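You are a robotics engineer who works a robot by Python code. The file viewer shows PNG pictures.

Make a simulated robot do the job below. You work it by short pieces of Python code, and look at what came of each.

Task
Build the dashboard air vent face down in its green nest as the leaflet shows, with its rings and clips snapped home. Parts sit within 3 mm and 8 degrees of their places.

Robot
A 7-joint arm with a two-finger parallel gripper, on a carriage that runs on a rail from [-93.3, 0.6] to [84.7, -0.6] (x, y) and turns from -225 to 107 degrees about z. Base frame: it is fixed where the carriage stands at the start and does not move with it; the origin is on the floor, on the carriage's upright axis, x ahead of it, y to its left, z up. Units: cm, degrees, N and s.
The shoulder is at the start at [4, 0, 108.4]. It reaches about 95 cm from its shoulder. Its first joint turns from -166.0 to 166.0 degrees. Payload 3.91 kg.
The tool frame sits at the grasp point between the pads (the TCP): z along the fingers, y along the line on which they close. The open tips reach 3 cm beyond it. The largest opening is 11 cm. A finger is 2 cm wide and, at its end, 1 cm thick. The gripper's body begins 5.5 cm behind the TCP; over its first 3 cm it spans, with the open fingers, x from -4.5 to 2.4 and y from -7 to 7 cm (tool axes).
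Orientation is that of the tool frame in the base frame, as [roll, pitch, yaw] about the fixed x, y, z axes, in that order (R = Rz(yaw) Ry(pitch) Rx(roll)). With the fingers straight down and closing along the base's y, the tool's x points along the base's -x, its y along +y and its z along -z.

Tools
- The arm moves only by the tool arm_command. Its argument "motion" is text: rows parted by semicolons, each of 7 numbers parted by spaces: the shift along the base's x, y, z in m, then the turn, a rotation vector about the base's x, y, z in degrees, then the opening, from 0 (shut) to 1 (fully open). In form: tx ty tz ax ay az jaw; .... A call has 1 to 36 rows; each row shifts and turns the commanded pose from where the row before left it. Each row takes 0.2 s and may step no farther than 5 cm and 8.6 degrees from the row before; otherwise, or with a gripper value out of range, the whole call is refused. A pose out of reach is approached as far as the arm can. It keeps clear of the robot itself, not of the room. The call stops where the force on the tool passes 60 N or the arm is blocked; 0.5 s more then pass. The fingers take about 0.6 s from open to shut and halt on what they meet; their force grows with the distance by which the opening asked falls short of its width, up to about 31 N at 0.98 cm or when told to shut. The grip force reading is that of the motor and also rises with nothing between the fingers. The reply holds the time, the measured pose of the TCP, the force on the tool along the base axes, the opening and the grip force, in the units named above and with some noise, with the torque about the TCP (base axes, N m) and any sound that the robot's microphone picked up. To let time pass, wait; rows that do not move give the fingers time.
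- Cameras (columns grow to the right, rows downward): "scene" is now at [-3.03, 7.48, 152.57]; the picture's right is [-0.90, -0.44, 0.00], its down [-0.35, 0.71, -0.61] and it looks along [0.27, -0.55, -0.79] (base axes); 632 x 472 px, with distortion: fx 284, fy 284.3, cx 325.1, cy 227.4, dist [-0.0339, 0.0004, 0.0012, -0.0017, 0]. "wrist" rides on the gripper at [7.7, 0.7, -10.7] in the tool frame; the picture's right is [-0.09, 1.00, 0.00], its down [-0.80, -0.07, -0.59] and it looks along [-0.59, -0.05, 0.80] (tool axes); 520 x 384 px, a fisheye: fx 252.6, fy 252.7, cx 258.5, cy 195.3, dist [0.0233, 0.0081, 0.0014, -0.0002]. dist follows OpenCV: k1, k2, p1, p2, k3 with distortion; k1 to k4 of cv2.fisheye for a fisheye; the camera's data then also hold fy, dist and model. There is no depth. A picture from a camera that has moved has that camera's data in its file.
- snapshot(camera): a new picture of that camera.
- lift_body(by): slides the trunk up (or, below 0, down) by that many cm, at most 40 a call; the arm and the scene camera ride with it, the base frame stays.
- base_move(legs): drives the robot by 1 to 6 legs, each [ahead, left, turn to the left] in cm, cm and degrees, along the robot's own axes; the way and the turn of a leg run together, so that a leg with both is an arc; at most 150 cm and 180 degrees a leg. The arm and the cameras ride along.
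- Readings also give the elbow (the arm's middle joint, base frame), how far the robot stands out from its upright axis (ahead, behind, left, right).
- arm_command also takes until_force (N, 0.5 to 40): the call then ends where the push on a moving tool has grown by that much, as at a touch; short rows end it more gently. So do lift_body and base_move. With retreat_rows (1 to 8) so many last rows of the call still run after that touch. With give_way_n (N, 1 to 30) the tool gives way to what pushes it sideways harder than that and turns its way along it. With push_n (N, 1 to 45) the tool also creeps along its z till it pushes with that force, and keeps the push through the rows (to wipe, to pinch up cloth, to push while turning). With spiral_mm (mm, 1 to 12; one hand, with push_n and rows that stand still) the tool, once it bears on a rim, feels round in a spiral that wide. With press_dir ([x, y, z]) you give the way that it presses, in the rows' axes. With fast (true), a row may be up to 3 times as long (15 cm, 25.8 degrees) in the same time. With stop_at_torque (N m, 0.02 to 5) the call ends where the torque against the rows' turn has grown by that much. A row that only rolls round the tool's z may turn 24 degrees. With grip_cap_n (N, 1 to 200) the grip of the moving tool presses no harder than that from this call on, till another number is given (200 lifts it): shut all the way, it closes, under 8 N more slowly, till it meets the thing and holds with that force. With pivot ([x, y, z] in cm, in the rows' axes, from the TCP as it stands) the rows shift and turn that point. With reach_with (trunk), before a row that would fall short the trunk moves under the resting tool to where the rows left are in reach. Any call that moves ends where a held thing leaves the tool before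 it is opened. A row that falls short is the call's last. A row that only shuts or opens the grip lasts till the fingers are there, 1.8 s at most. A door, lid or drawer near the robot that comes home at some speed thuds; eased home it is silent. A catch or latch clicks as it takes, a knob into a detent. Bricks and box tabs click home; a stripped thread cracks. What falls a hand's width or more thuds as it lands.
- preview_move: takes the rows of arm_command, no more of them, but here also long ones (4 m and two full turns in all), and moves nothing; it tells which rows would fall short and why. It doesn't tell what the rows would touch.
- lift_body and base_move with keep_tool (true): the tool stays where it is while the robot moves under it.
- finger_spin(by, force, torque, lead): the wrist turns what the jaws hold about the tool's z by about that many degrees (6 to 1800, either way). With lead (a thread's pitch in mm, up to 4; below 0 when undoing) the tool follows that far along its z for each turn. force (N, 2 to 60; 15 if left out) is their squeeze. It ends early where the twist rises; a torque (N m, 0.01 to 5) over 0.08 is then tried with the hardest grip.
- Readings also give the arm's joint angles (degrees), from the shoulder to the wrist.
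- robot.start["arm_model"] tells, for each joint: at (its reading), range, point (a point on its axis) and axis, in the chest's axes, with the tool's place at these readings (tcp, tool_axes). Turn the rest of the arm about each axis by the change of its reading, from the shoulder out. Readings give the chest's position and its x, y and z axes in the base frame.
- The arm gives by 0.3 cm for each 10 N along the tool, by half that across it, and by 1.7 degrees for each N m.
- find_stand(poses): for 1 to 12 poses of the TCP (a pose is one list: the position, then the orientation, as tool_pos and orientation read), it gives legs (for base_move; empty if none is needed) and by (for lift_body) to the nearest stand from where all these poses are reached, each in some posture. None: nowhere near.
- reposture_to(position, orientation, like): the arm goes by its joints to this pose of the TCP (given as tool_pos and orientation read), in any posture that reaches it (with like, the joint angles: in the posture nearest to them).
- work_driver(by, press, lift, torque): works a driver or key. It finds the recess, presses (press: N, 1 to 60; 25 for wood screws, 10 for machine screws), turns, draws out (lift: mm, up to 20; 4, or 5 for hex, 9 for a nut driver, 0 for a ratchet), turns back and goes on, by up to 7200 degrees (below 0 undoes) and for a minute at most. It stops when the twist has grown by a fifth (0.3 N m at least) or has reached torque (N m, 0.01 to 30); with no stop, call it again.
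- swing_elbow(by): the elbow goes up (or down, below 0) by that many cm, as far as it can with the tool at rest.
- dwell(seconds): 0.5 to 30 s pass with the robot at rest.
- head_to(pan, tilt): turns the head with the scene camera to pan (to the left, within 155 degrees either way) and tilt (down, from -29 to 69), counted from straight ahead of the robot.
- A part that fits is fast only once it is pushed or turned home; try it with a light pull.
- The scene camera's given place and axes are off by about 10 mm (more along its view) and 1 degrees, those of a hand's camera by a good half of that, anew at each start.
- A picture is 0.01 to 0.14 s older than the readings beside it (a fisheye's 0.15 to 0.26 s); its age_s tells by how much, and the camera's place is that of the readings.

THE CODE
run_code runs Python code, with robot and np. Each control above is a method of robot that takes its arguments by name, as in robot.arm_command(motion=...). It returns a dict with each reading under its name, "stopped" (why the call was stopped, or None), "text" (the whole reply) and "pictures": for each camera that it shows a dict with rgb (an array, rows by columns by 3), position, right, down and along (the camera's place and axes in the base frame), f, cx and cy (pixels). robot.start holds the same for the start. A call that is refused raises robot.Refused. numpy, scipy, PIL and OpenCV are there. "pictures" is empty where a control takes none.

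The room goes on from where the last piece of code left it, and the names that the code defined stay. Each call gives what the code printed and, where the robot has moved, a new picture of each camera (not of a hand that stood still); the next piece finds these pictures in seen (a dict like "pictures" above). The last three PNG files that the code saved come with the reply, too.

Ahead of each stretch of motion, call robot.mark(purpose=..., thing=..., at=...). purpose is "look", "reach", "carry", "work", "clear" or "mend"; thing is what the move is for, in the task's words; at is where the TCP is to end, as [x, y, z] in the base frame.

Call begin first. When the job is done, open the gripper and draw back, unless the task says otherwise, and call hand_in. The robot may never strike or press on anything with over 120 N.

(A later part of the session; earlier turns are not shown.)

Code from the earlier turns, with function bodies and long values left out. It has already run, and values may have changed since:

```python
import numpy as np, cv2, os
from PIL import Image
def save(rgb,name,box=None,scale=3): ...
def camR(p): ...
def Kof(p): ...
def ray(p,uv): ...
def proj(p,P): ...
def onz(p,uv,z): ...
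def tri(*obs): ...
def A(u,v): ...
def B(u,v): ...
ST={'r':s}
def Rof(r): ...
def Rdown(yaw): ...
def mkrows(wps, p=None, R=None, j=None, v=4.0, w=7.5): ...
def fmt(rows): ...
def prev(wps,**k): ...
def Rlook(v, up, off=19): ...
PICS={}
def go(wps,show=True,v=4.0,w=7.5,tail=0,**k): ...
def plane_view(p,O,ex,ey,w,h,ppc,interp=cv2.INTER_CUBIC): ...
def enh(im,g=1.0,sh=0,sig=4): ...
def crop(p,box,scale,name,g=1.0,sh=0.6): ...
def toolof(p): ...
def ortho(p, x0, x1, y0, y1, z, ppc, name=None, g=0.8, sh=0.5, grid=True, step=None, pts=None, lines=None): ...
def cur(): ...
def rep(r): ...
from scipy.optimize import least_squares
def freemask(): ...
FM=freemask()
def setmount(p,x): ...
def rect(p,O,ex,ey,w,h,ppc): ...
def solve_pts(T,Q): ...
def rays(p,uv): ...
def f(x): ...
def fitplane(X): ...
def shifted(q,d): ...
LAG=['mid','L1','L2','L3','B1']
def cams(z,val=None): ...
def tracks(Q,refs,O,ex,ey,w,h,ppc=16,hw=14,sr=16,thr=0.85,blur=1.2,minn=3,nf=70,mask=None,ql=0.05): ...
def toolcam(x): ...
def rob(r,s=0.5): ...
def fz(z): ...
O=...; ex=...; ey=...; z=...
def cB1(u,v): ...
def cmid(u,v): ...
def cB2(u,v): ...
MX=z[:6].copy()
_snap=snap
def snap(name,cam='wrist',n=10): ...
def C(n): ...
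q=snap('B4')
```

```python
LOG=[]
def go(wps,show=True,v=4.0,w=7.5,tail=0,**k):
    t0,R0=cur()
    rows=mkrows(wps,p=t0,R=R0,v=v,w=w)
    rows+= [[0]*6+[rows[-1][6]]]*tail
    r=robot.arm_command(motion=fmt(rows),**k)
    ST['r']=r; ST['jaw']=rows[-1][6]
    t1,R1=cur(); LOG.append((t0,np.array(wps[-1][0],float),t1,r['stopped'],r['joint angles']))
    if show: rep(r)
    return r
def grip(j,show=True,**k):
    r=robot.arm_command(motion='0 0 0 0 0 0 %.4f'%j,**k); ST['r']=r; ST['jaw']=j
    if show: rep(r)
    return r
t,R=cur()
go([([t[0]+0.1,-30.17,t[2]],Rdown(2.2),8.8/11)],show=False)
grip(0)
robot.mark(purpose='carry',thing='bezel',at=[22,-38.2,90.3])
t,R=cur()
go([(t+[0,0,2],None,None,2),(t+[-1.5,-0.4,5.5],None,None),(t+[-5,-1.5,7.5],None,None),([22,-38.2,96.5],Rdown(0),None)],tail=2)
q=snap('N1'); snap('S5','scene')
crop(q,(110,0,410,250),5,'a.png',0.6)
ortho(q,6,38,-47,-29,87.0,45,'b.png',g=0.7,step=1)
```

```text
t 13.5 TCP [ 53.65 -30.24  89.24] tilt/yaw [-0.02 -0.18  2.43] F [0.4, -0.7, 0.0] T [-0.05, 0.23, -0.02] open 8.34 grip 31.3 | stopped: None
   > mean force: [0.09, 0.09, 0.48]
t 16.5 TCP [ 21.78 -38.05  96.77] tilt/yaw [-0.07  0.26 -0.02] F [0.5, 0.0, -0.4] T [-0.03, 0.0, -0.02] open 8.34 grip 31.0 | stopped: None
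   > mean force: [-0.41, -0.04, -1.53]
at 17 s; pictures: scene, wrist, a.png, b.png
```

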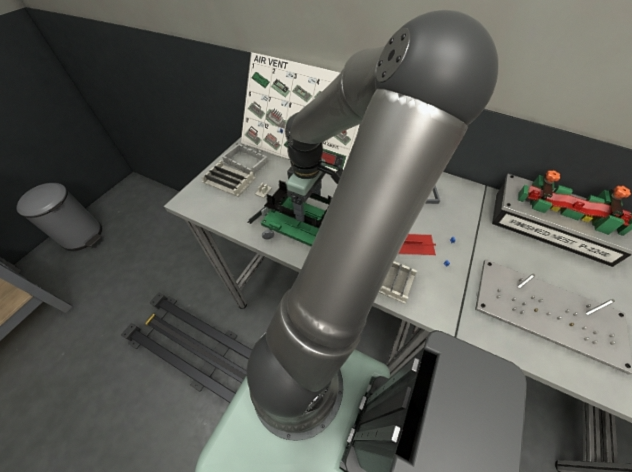

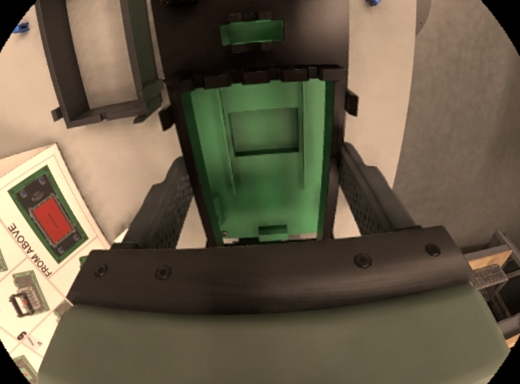

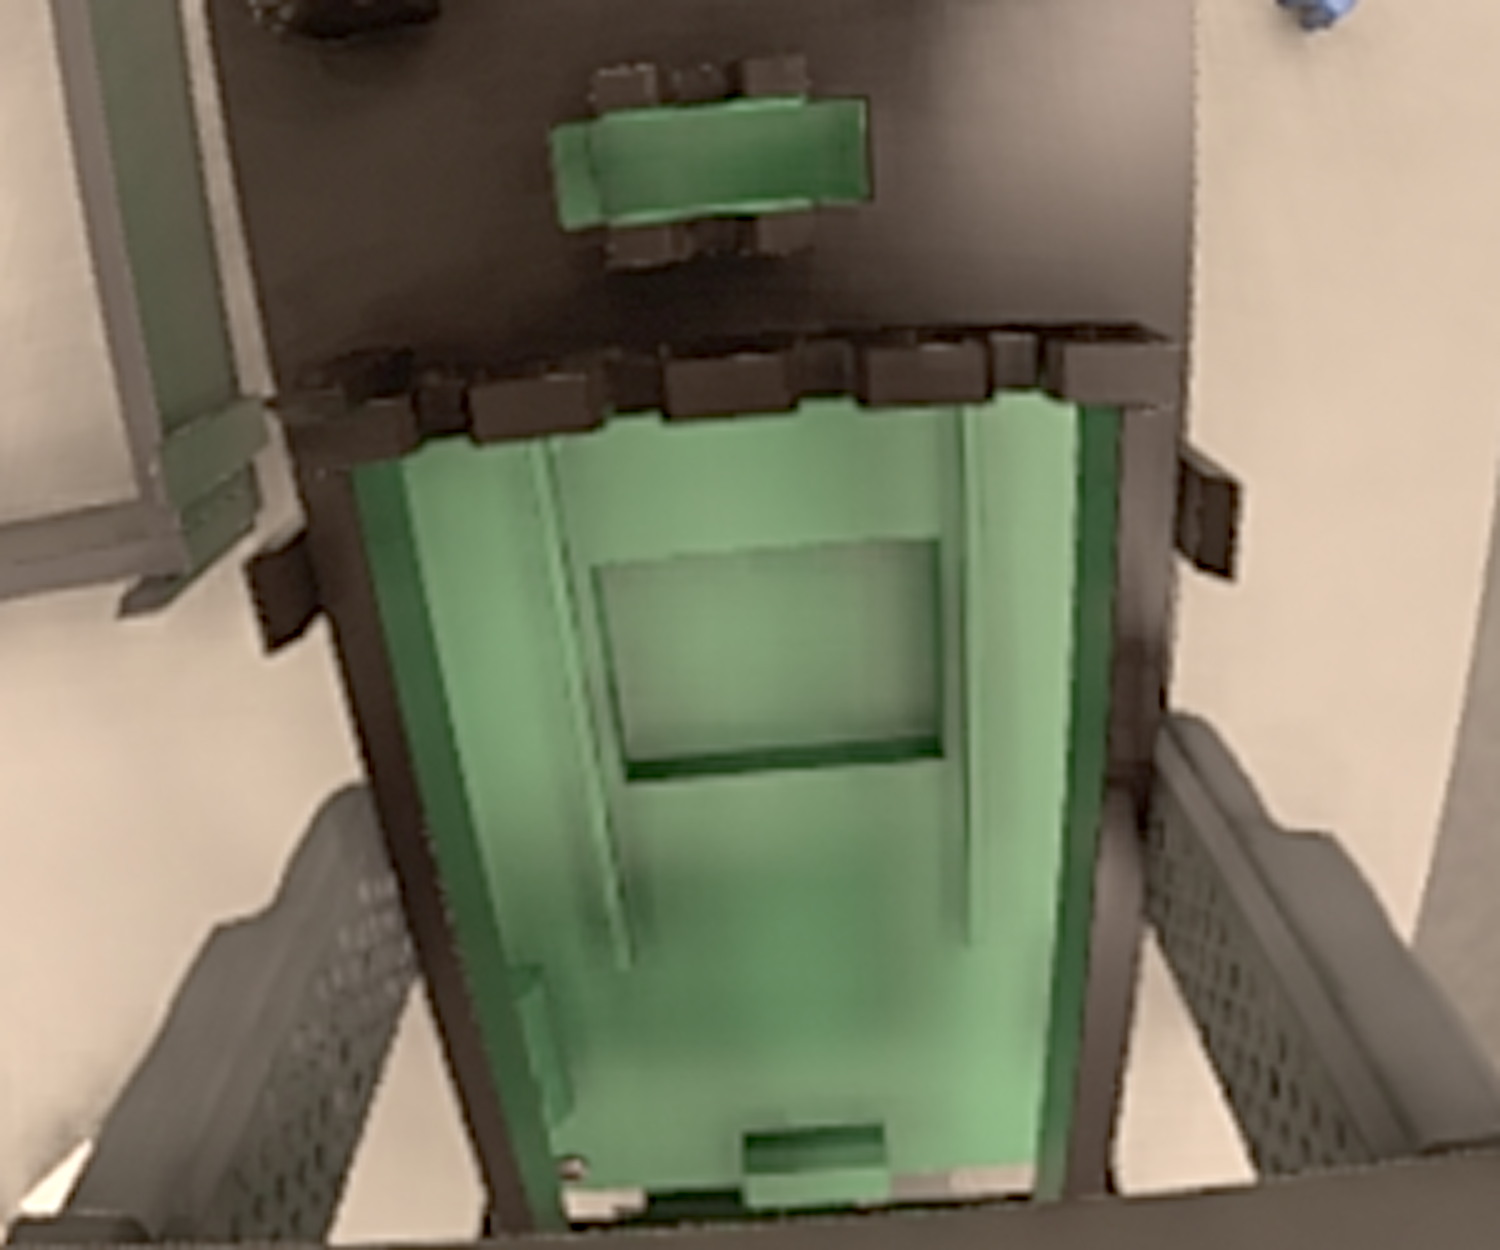

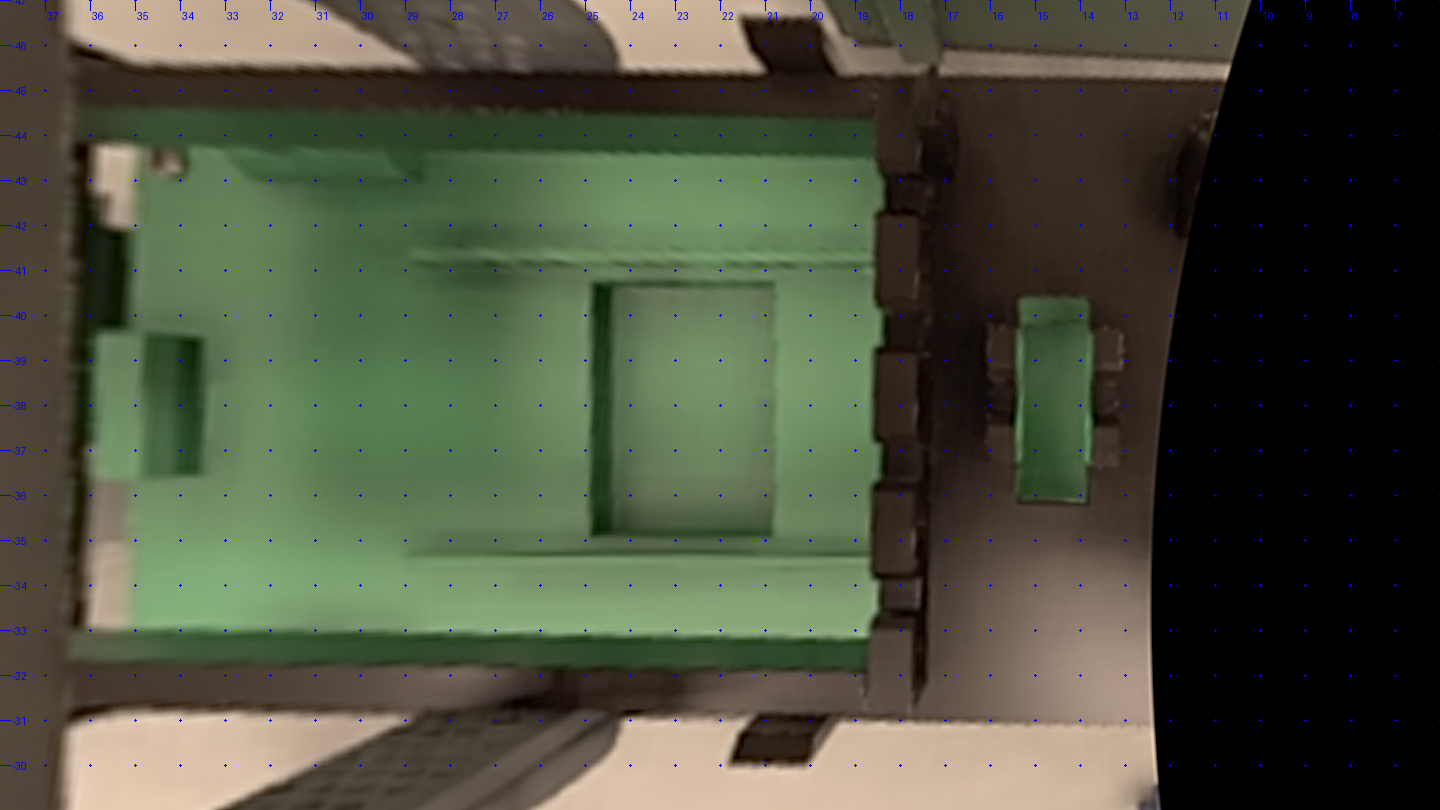

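```python
def rect(p,O,ex,ey,w,h,ppc):
    us=(np.arange(int(w*ppc)))/ppc; vs=(np.arange(int(h*ppc)))/ppc
    U,V=np.meshgrid(us,vs); X=np.array(O)[None,None]+U[...,None]*np.array(ex)+V[...,None]*np.array(ey)
    uv=proj(p,X).astype(np.float32)
    g=cv2.remap(p['fl'].mean(2),uv[...,0],uv[...,1],cv2.INTER_CUBIC); m=cv2.remap(p.get('mask',FM),uv[...,0],uv[...,1],cv2.INTER_NEAREST)
    return g,m
m=FM.copy(); m[:,140:370]=0; cv2.fillPoly(m,[np.array([(100,245),(135,190),(170,150),(200,150),(200,250)])],0); PICS['N1']['mask']=m
VAL=['W0','B2b','N1']
Q=cams(z)
TL=tracks(Q,['L1','L2','L3'],O,ex,ey,40,30,sr=10,thr=0.88)
print({k:sum(k in t for t in TL) for k in LAG+VAL})
# features on the bench: white stand base corners, nest screws
def patch_track(Q,ref,X,views,ppc=30,hw=12,sr=10,thr=0.8):
    X=np.array(X,float); ob={ref:proj(Q[ref],X)}; e1=np.array([1.,0,0]); e2=np.array([0,1.,0])
    t=rect(Q[ref],X-(hw/ppc)*(e1+e2),e1,e2,(2*hw+1.5)/ppc,(2*hw+1.5)/ppc,ppc)[0]
    for n in views:
        k=hw+sr; g=rect(Q[n],X-(k/ppc)*(e1+e2),e1,e2,(2*k+1.5)/ppc,(2*k+1.5)/ppc,ppc)[0]
        c=cv2.matchTemplate(cv2.GaussianBlur(g,(0,0),1.5),cv2.GaussianBlur(t,(0,0),1.5),cv2.TM_CCOEFF_NORMED); _,mx,_,(i,j)=cv2.minMaxLoc(c)
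        if mx<thr or i in(0,c.shape[1]-1) or j in (0,c.shape[0]-1): print('miss',n,X,mx); continue
        di=0.5*(c[j,i-1]-c[j,i+1])/(c[j,i-1]-2*c[j,i]+c[j,i+1]); dj=0.5*(c[j-1,i]-c[j+1,i])/(c[j-1,i]-2*c[j,i]+c[j+1,i])
        ob[n]=proj(Q[n],X+(i+di-sr)/ppc*e1+(j+dj-sr)/ppc*e2)
    return ob
VAL=['W0','B2b','N1','B3','B4']; Q=cams(z)
TB=[patch_track(Q,'B2b',[43.25,-41.15,86.25],['W0','mid','B1','B3','B4']),
    patch_track(Q,'B2b',[40.1,-41.15,86.25],['W0','mid','B1','B3']),
    patch_track(Q,'B2b',[40.1,-45.9,86.25],['W0','mid','B1']),
    patch_track(Q,'B2b',[47.4,-38.1,86.25],['W0','mid','B1','B3','B4']),
    patch_track(Q,'B2b',[65.4,-24.65,86.0],['W0','B1']),
    patch_track(Q,'mid',[33.77,-43.6,87],['W0','B2b']),
    patch_track(Q,'mid',[33.79,-32.85,87],['W0']),
    patch_track(Q,'mid',[34.6,-44.4,87],['W0','B2b']),]
TT=TL+TB*4
sol=least_squares(fz,z,max_nfev=30); z=sol.x; print(z[:8],np.sqrt(np.diag(np.linalg.inv(sol.jac.T@sol.jac)))[:8]*0.3)
X,res=solve_pts(TT,cams(z)); print(fitplane(X[:len(TL)]))
for v,r in res.items(): print(v,np.median(r,0),np.median(abs(r),0))
X,res=solve_pts(TB,cams(z)); print(X)
for v,r in res.items(): print(v,r.ravel())
```

```text
{'mid': 133, 'L1': 92, 'L2': 145, 'L3': 98, 'B1': 113, 'W0': 27, 'B2b': 22, 'N1': 9}
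miss W0 [ 47.4  -38.1   86.25] 0.8726807832717896
miss B1 [ 47.4  -38.1   86.25] 0.5163039565086365
miss B3 [ 47.4  -38.1   86.25] 0.6800704002380371
miss B4 [ 47.4  -38.1   86.25] 0.6685755252838135
miss B2b [ 33.77 -43.6   87.  ] 0.7953851222991943
miss W0 [ 33.79 -32.85  87.  ] 0.622964084148407
[-0.53 -0.33  0.68 -0.28 -0.03  0.18 -0.27 -0.08] [0.02 0.   0.04 0.04 0.02 0.04 0.05 0.01]
(array([ 41.67, -67.72,  99.  ]), array([-0.  ,  0.87,  0.5 ]), np.float64(0.015505156324323938))
W0 [0.12 0.01] [0.18 0.07]
B2b [-0.14 -0.01] [0.14 0.05]
N1 [0.19 0.  ] [0.2  0.01]
B3 [ 0.84 -0.83] [0.84 0.83]
B4 [-0.58  1.36] [0.58 1.36]
mid [ 0.   -0.01] [0.06 0.07]
L1 [0.01 0.  ] [0.03 0.02]
L2 [-0.01 -0.  ] [0.03 0.02]
L3 [-0. -0.] [0.04 0.01]
B1 [-0.01  0.  ] [0.04 0.03]
[[ 43.14 -41.16  86.56]
 [ 40.08 -41.19  86.53]
 [ 40.05 -46.    86.34]
 [ 48.77 -39.24  82.12]
 [ 65.16 -24.63  86.  ]
 [ 33.76 -43.55  87.51]
 [ 33.44 -28.14 125.24]
 [ 34.65 -44.53  87.11]]
W0 [-0.34 -0.08 -0.22  0.52  0.17 -0.23  0.   -0.02 -0.    0.1   0.18 -0.01]
B2b [-0.54 -0.05 -0.42  0.49 -0.33 -0.12 -0.    0.    0.03  0.05 -0.04 -0.19]
B3 [ 0.99 -1.06  0.69 -0.61]
B4 [-0.58  1.36]
mid [ 0.07 -0.13 -0.4  -0.1   0.15  0.22  0.   -0.    0.01 -0.07 -0.    0.   -0.1   0.23]
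B1 [ 0.26 -0.2  -0.06  0.05  0.09  0.12 -0.04 -0.04]
at 17 s; pictures: none, as the robot has not moved
```

```python
TB=[TB[i] for i in (4,5,7)]
VAL=['W0','B2b','N1']
TT=TL+TB*4
sol=least_squares(fz,z,max_nfev=30); z=sol.x; print(z[:8]); MX=z[:6].copy(); ZT=3+z[6]
X,res=solve_pts(TT,cams(z)); c,n,e=fitplane(X[:len(TL)]); print(np.array2string(n,precision=4),X[-3:])
for v,r in res.items(): print(v,np.median(r,0),np.median(abs(r),0))
Q=cams(z)
ortho(Q['mid'],20,38,-46,-30,87.2,70,'a.png',g=0.9,step=1)
ortho(Q['N1'],20,38,-46,-30,87.2,70,'b.png',g=0.8,step=1)
ortho(Q['W0'],20,38,-46,-30,87.2,70,'c.png',g=0.9,step=1)
```

```text
[-0.53 -0.37  0.72 -0.26  0.1   0.17 -0.23 -0.08]
[-0.0007  0.8636  0.5041] [[ 65.21 -24.57  85.9 ]
 [ 33.79 -43.61  87.29]
 [ 34.67 -44.55  86.98]]
W0 [0.03 0.05] [0.04 0.06]
B2b [-0.02 -0.04] [0.04 0.04]
N1 [ 0.15 -0.  ] [0.16 0.01]
mid [ 0. -0.] [0.05 0.06]
L1 [0.01 0.  ] [0.03 0.02]
L2 [-0.01  0.  ] [0.04 0.02]
L3 [ 0. -0.] [0.04 0.01]
B1 [-0.01  0.  ] [0.04 0.03]
at 17 s; pictures: a.png, b.png, c.png
```

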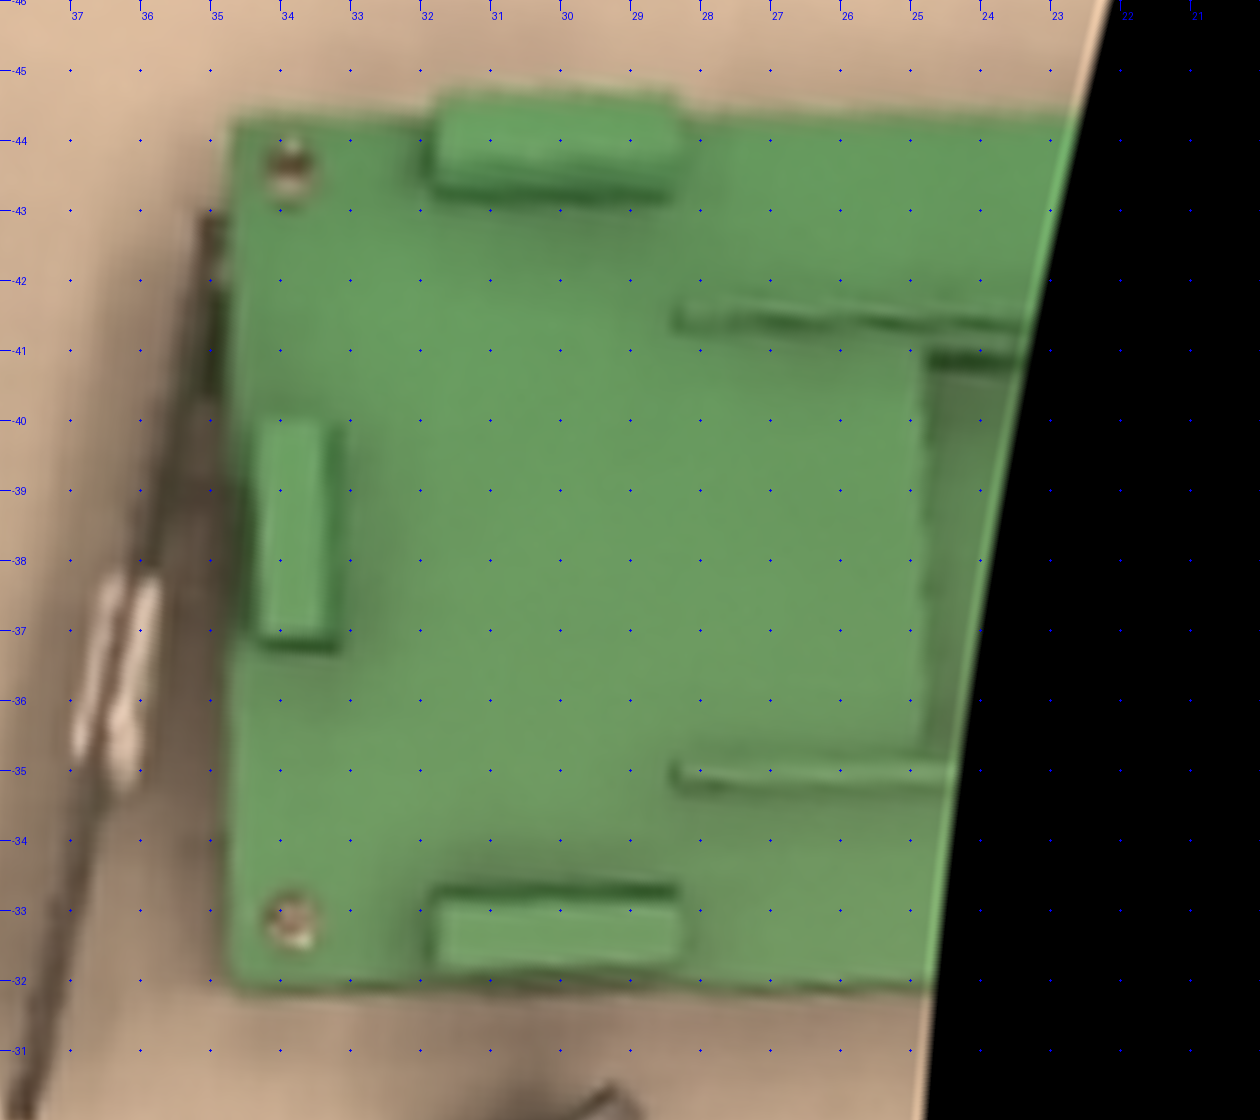

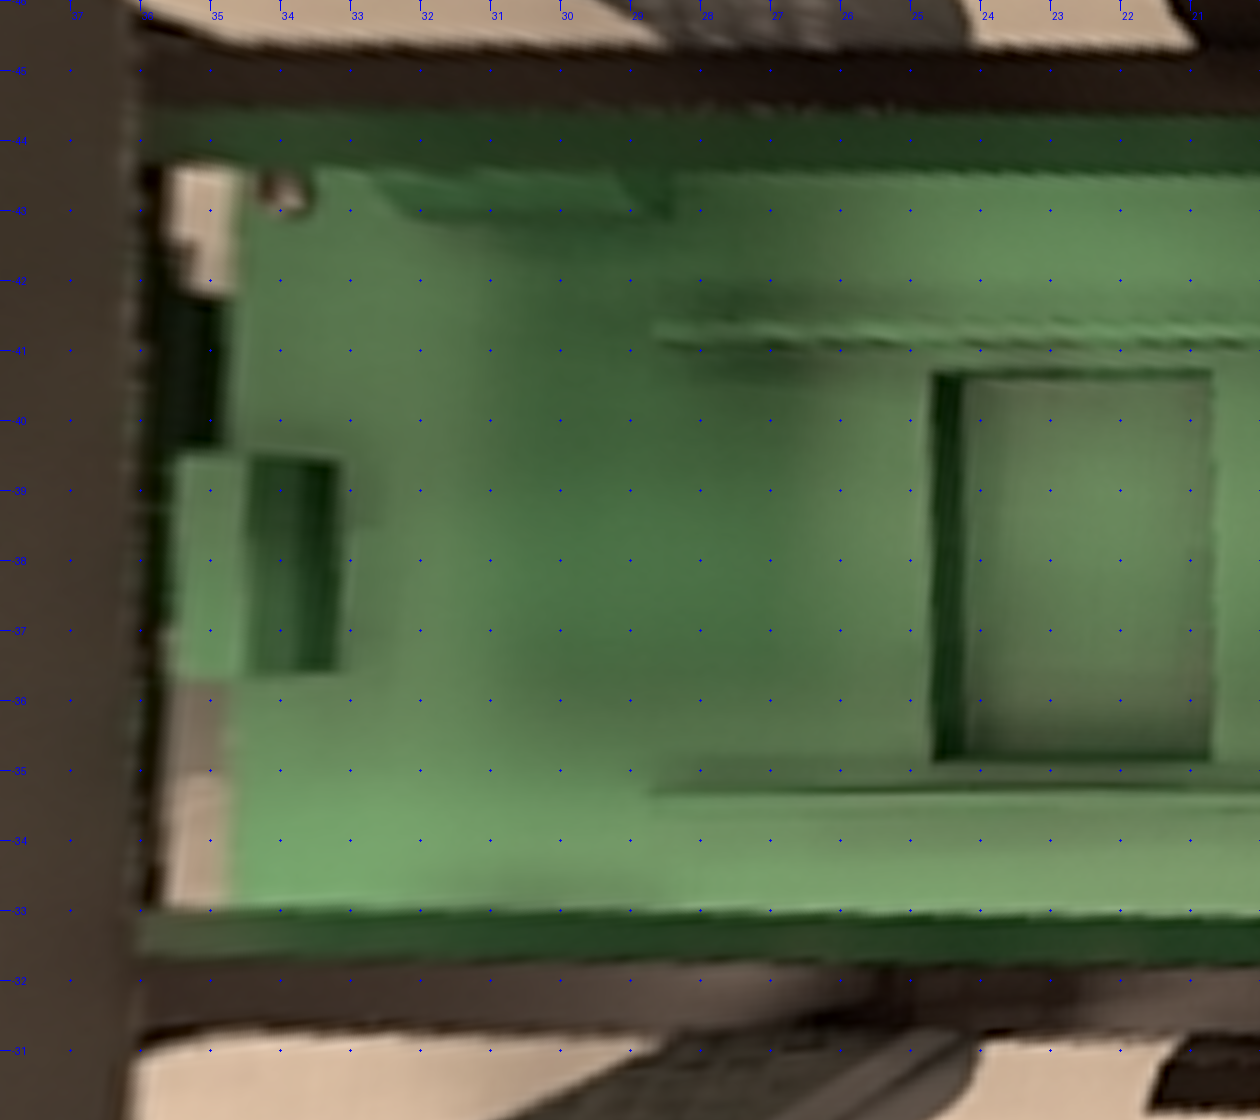

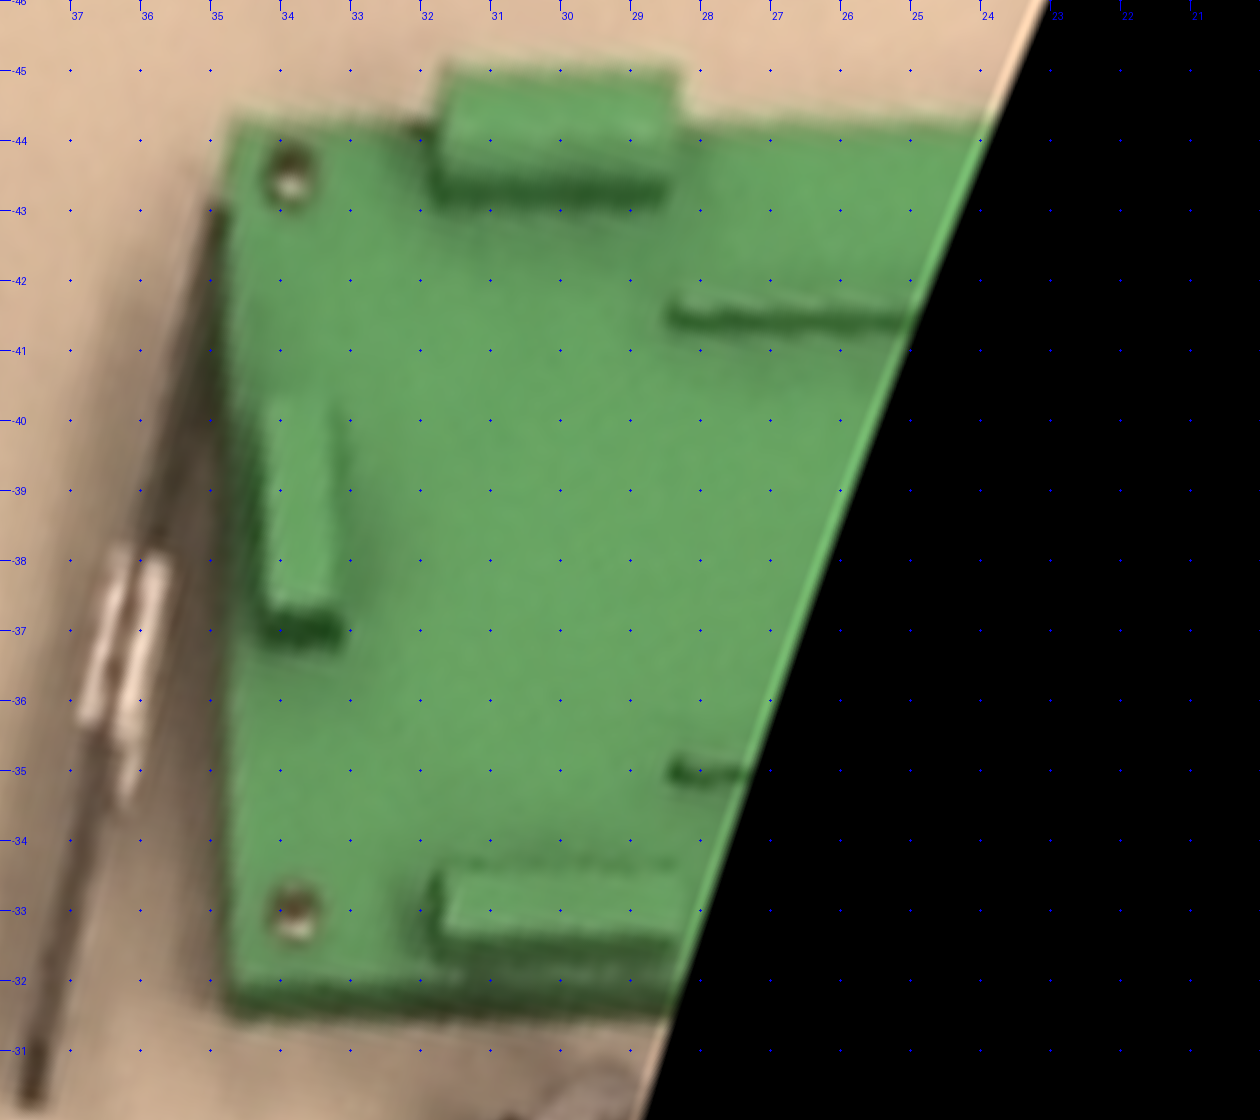

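```python
def prof(q,P0,P1,wid,n=None,ch=None):
    # mean brightness along P0->P1, averaged over the offset vector wid (-1..1)
    P0,P1,wid=map(lambda a:np.array(a,float),(P0,P1,wid)); L=np.linalg.norm(P1-P0); n=n or int(L*100)+1
    t=np.linspace(0,1,n); X=P0[None,None]+t[None,:,None]*(P1-P0)+np.linspace(-1,1,15)[:,None,None]*wid
    uv=proj(q,X).astype(np.float32); im=q['fl'].mean(2) if ch is None else q['fl']@np.array(ch,np.float32)
    return X[7],cv2.remap(im,uv[...,0],uv[...,1],cv2.INTER_CUBIC).mean(0)
from scipy.ndimage import gaussian_filter1d
from scipy.signal import find_peaks
def edges(q,P0,P1,wid,thr=0.15,sig=3,ch=None,show=True):
    X,g=prof(q,P0,P1,wid,ch=ch); d=gaussian_filter1d(g,sig,order=1,mode='nearest'); pk,_=find_peaks(abs(d),height=thr*abs(d).max())
    ax=np.argmax(abs(np.array(P1,float)-np.array(P0,float)))
    out=[(round(float(X[i][ax]),2),round(float(d[i]),1)) for i in pk]
    if show: print(out)
    return out
q=Q['N1']; zp=86.3+7.47
ortho(q,12,29,-44,-32,zp,80,'a.png',g=0.6,step=1)
edges(q,[13.5,-37.2,zp],[16,-37.2,zp],[0,0.1,0]); edges(q,[14.6,-40.5,zp],[14.6,-35.5,zp],[0.1,0,0])
print('nest'); edges(q,[32,-38,87.2],[36,-38,87.2],[0,1,0]); edges(q,[22.5,-43,87.2],[22.5,-33.5,87.2],[1,0,0]);edges(q,[19.5,-38,87.2],[26,-38,87.2],[0,1,0]); edges(q,[33.5,-41,87.2],[33.5,-35,87.2],[0.1,0,0])
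print('bezel on bench'); q=Q['B2b']; edges(q,[39,-31.7,86.3],[64,-31.3,86.3],[0,0.3,0]);  edges(q,[39,-30.7,86.3],[64,-30.3,86.3],[0,0.1,0])
q=Q['B1']; edges(q,[39,-31.7,86.3],[64,-31.3,86.3],[0,0.3,0])
q=Q['N1']; zc=zp+1.2
for x in (18,21,24,27): edges(q,[x,-44,zp-0.3],[x,-32,zp-0.3],[0.3,0,0])
```

```text
[(13.62, 0.9), (14.04, 4.6), (14.13, -2.4), (15.03, 3.2), (15.13, -3.2), (15.52, -0.8)]
[(-39.51, 2.1), (-39.18, -1.0), (-39.06, 0.4), (-38.97, 0.4), (-36.8, -0.4), (-36.62, 0.3), (-36.54, -1.2), (-36.45, 1.9), (-36.02, 0.3), (-35.73, 0.7), (-35.57, 0.5)]
nest
[(33.12, -1.9), (33.75, 0.6), (34.48, 1.5), (35.53, -2.3), (35.94, 0.9)]
[(-41.36, 1.1), (-41.17, -2.0), (-41.0, 1.1), (-40.75, -2.4), (-40.56, 2.1), (-35.28, -1.0), (-35.08, 1.5), (-34.84, -1.3), (-34.69, 3.2)]
[(20.64, -1.4), (24.22, -2.0), (24.7, 3.6)]
[(-39.45, -2.7), (-36.38, 3.0)]
bezel on bench
[(39.97, -6.3), (43.29, 1.0), (43.65, 2.2), (44.36, -2.3), (45.75, -2.4), (46.1, 3.1), (46.77, 2.9), (58.02, -2.7), (58.17, -3.0), (62.31, 3.5), (62.47, 3.5)]
[(39.94, -6.1), (43.38, 3.4), (44.32, -3.5), (44.47, 1.8), (45.73, -2.8), (45.98, 1.5), (46.08, 1.8), (46.67, 3.0), (58.1, -3.7), (62.24, 3.4), (62.36, 3.7), (62.57, 1.4)]
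[(39.71, -0.7), (39.99, -2.1), (43.04, -1.4), (43.48, 2.4), (44.48, -2.2), (45.88, 1.8), (46.46, 3.0), (47.06, 0.8), (47.17, 0.7), (58.24, -4.1), (59.05, 1.0)]
[(-43.72, -1.6), (-41.62, 3.1), (-40.19, 1.3), (-40.06, -2.2), (-39.94, 1.2), (-35.74, -1.2), (-35.64, 4.3), (-34.44, -7.4), (-33.91, 2.3), (-33.33, -2.4), (-33.16, 3.1), (-32.96, 1.7), (-32.78, 1.3), (-32.56, 2.6)]
[(-43.43, -1.4), (-42.9, -6.5), (-42.23, 1.3), (-41.65, 4.1), (-40.05, -2.5), (-39.94, 1.5), (-39.76, -3.3), (-39.64, 1.2), (-35.93, 2.6), (-35.76, -1.4), (-35.64, 4.9), (-34.46, -6.9), (-33.23, 6.1), (-32.97, 1.2), (-32.69, 1.7)]
[(-43.11, 1.4), (-42.89, -3.2), (-40.04, -1.3), (-35.61, 2.0), (-34.49, -6.3), (-33.97, 2.3), (-33.39, -1.0), (-33.1, -1.9)]
[(-42.93, -7.8), (-41.69, 2.3), (-34.51, -4.5), (-33.28, 10.1)]
at 17 s; pictures: a.png
```

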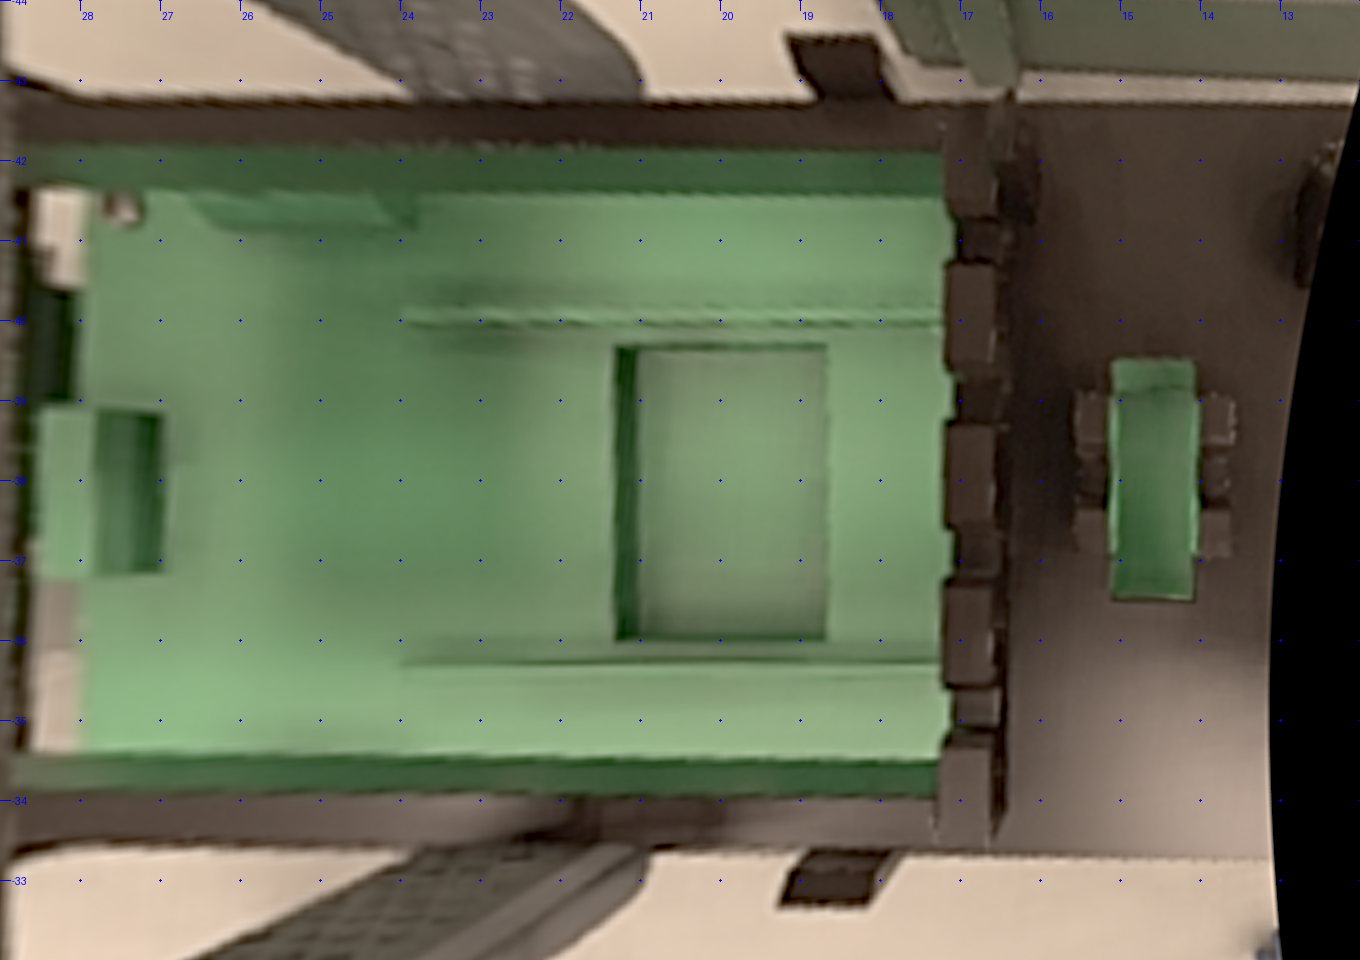

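```python
X,res=solve_pts(TT,cams(z)); c,n,e=fitplane(X[:len(TL)])
ex=np.array([-1.,0,0]); ex-=n*(ex@n); ex/=np.linalg.norm(ex); ey=np.cross(ex,n); ey*=np.sign(ey[1])
O=np.array([61,-72,112.]); O-=n*((O-c)@n); LO,Lex,Ley=O,ex,ey
im=plane_view(Q['L1'],O+26*ex+16*ey,ex,ey,14,9,100); Image.fromarray(enh(im,0.7,0.8,10)).save('a.png')
im=plane_view(Q['L2'],O+15*ex+16*ey,ex,ey,14,9,100); Image.fromarray(enh(im,0.7,0.8,10)).save('b.png')
ortho(Q['mid'],38,66,-40,-24,86.3,50,'c.png',g=0.6,step=1)
```

```text
at 17 s; pictures: a.png, b.png, c.png
```

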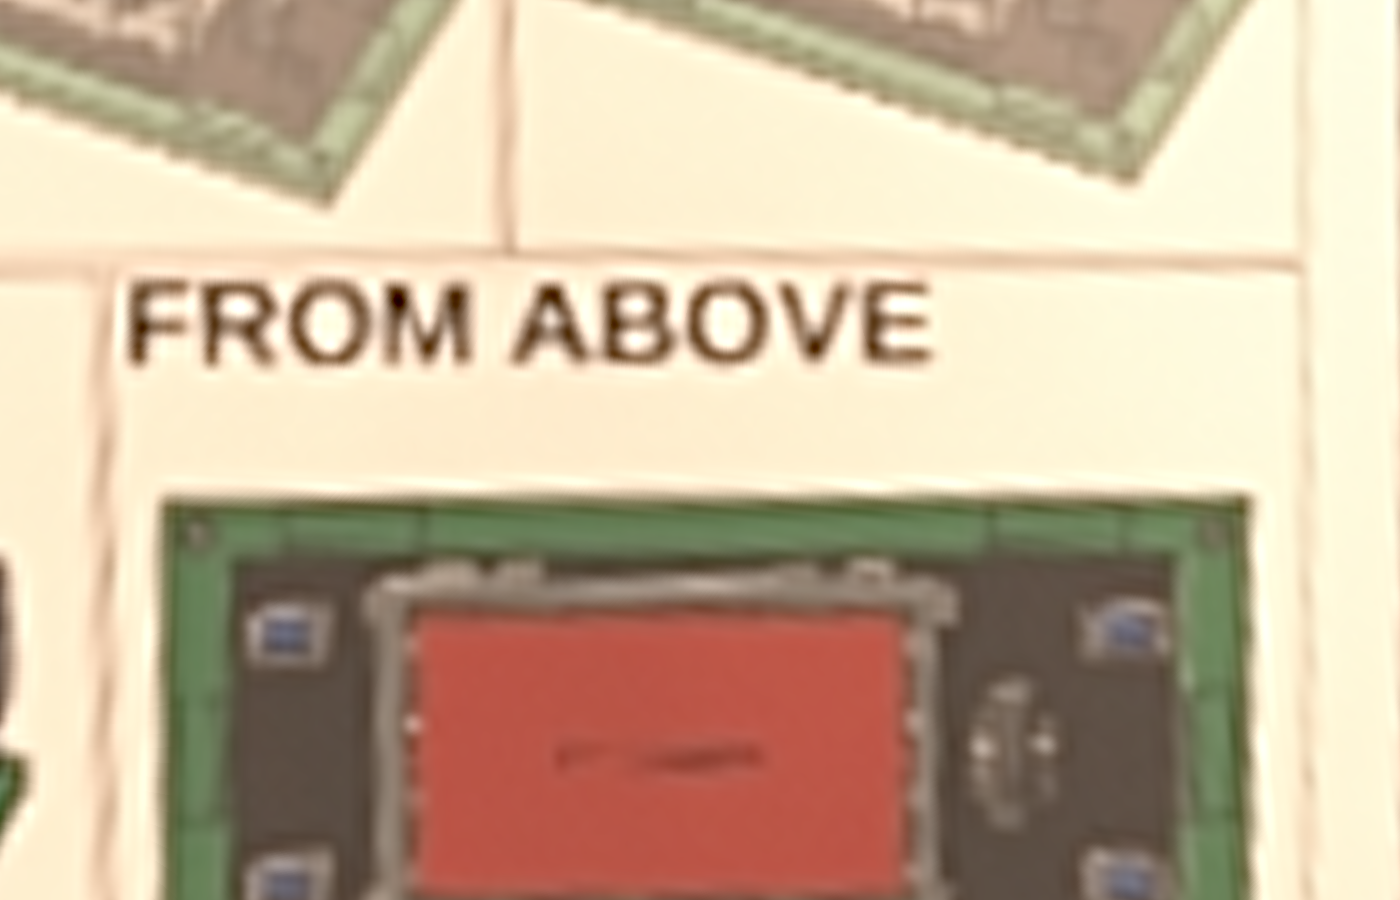

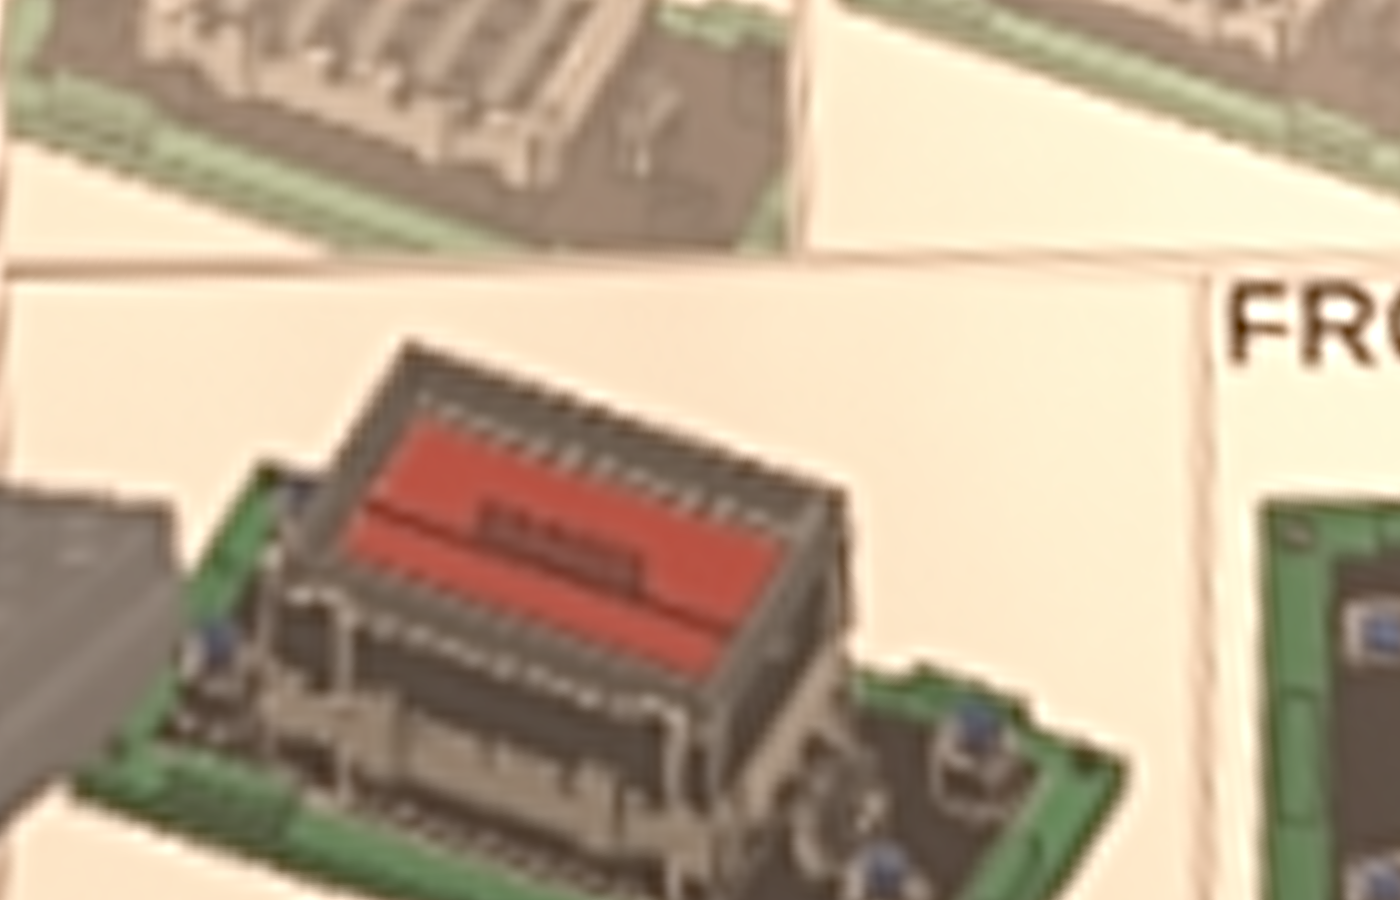

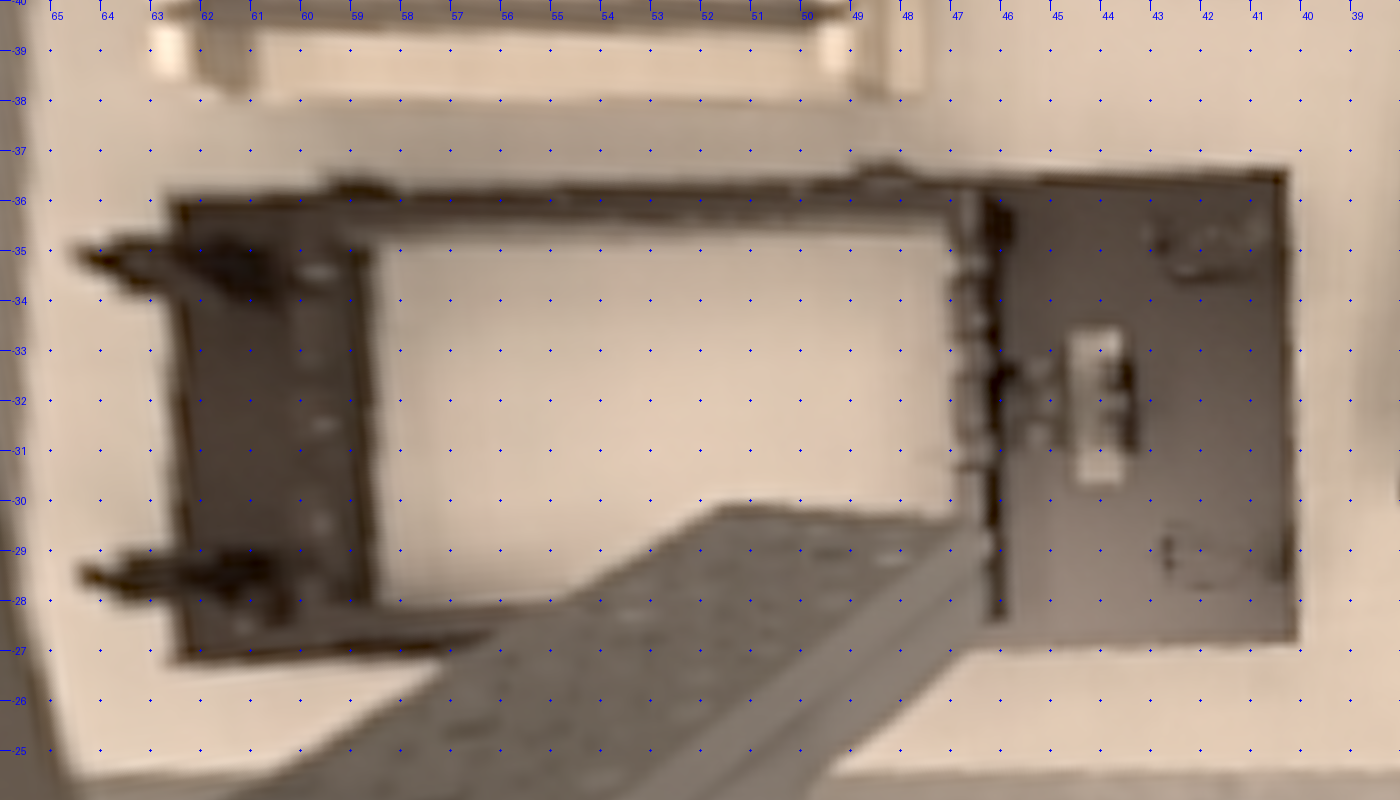

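```python
TN=np.array([21.68,-37.905]); YN=0.43
robot.mark(purpose='carry',thing='bezel',at=[21.68,-37.9,90.5])
go([([*TN,91.9],Rdown(YN),None,2.5)],tail=2)
q=snap('N2')
t,R=cur(); zp=t[2]-3.0
ortho(q,12,29,-44,-32,87.2,80,'a.png',g=0.6,step=1)
print('nest'); edges(q,[22.5,-42,87.2],[22.5,-34,87.2],[1,0,0]);edges(q,[19.5,-38,87.2],[26,-38,87.2],[0,1,0])
print('bezel'); edges(q,[13.5,-37.2,zp],[16,-37.2,zp],[0,0.1,0])
for x in (18,27): edges(q,[x,-44,zp-0.3],[x,-32,zp-0.3],[0.3,0,0],thr=0.3)
```

```text
t 17.4 TCP [ 21.81 -38.16  91.85] tilt/yaw [-0.04 -0.19  0.49] F [-0.3, 0.2, -1.6] T [0.03, -0.01, 0.0] open 8.34 grip 31.6 | stopped: None
   > mean force: [0.26, -0.21, -1.54]
nest
[(-41.66, 1.2), (-41.43, -1.7), (-41.29, 1.5), (-40.99, -2.1), (-40.79, 1.8), (-35.9, -0.5), (-35.59, -2.3), (-35.4, 2.4), (-35.09, -2.0), (-34.94, 0.8), (-34.7, -1.7), (-34.26, 0.7)]
[(20.42, -0.8), (23.84, -2.4), (24.47, 4.2)]
bezel
[(14.13, -2.4), (15.08, 2.1), (15.18, -0.4)]
[(-43.78, -2.9), (-41.75, 1.1), (-41.34, 1.3), (-41.1, -2.0), (-35.36, -1.6), (-34.07, 2.8), (-33.48, -2.3), (-33.31, 1.7), (-32.75, 1.2), (-32.58, 3.4)]
[(-43.77, -4.1), (-41.31, 1.8), (-41.09, -1.5), (-32.53, 4.0), (-32.05, -1.5)]
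at 17 s; pictures: scene, wrist, a.png
```

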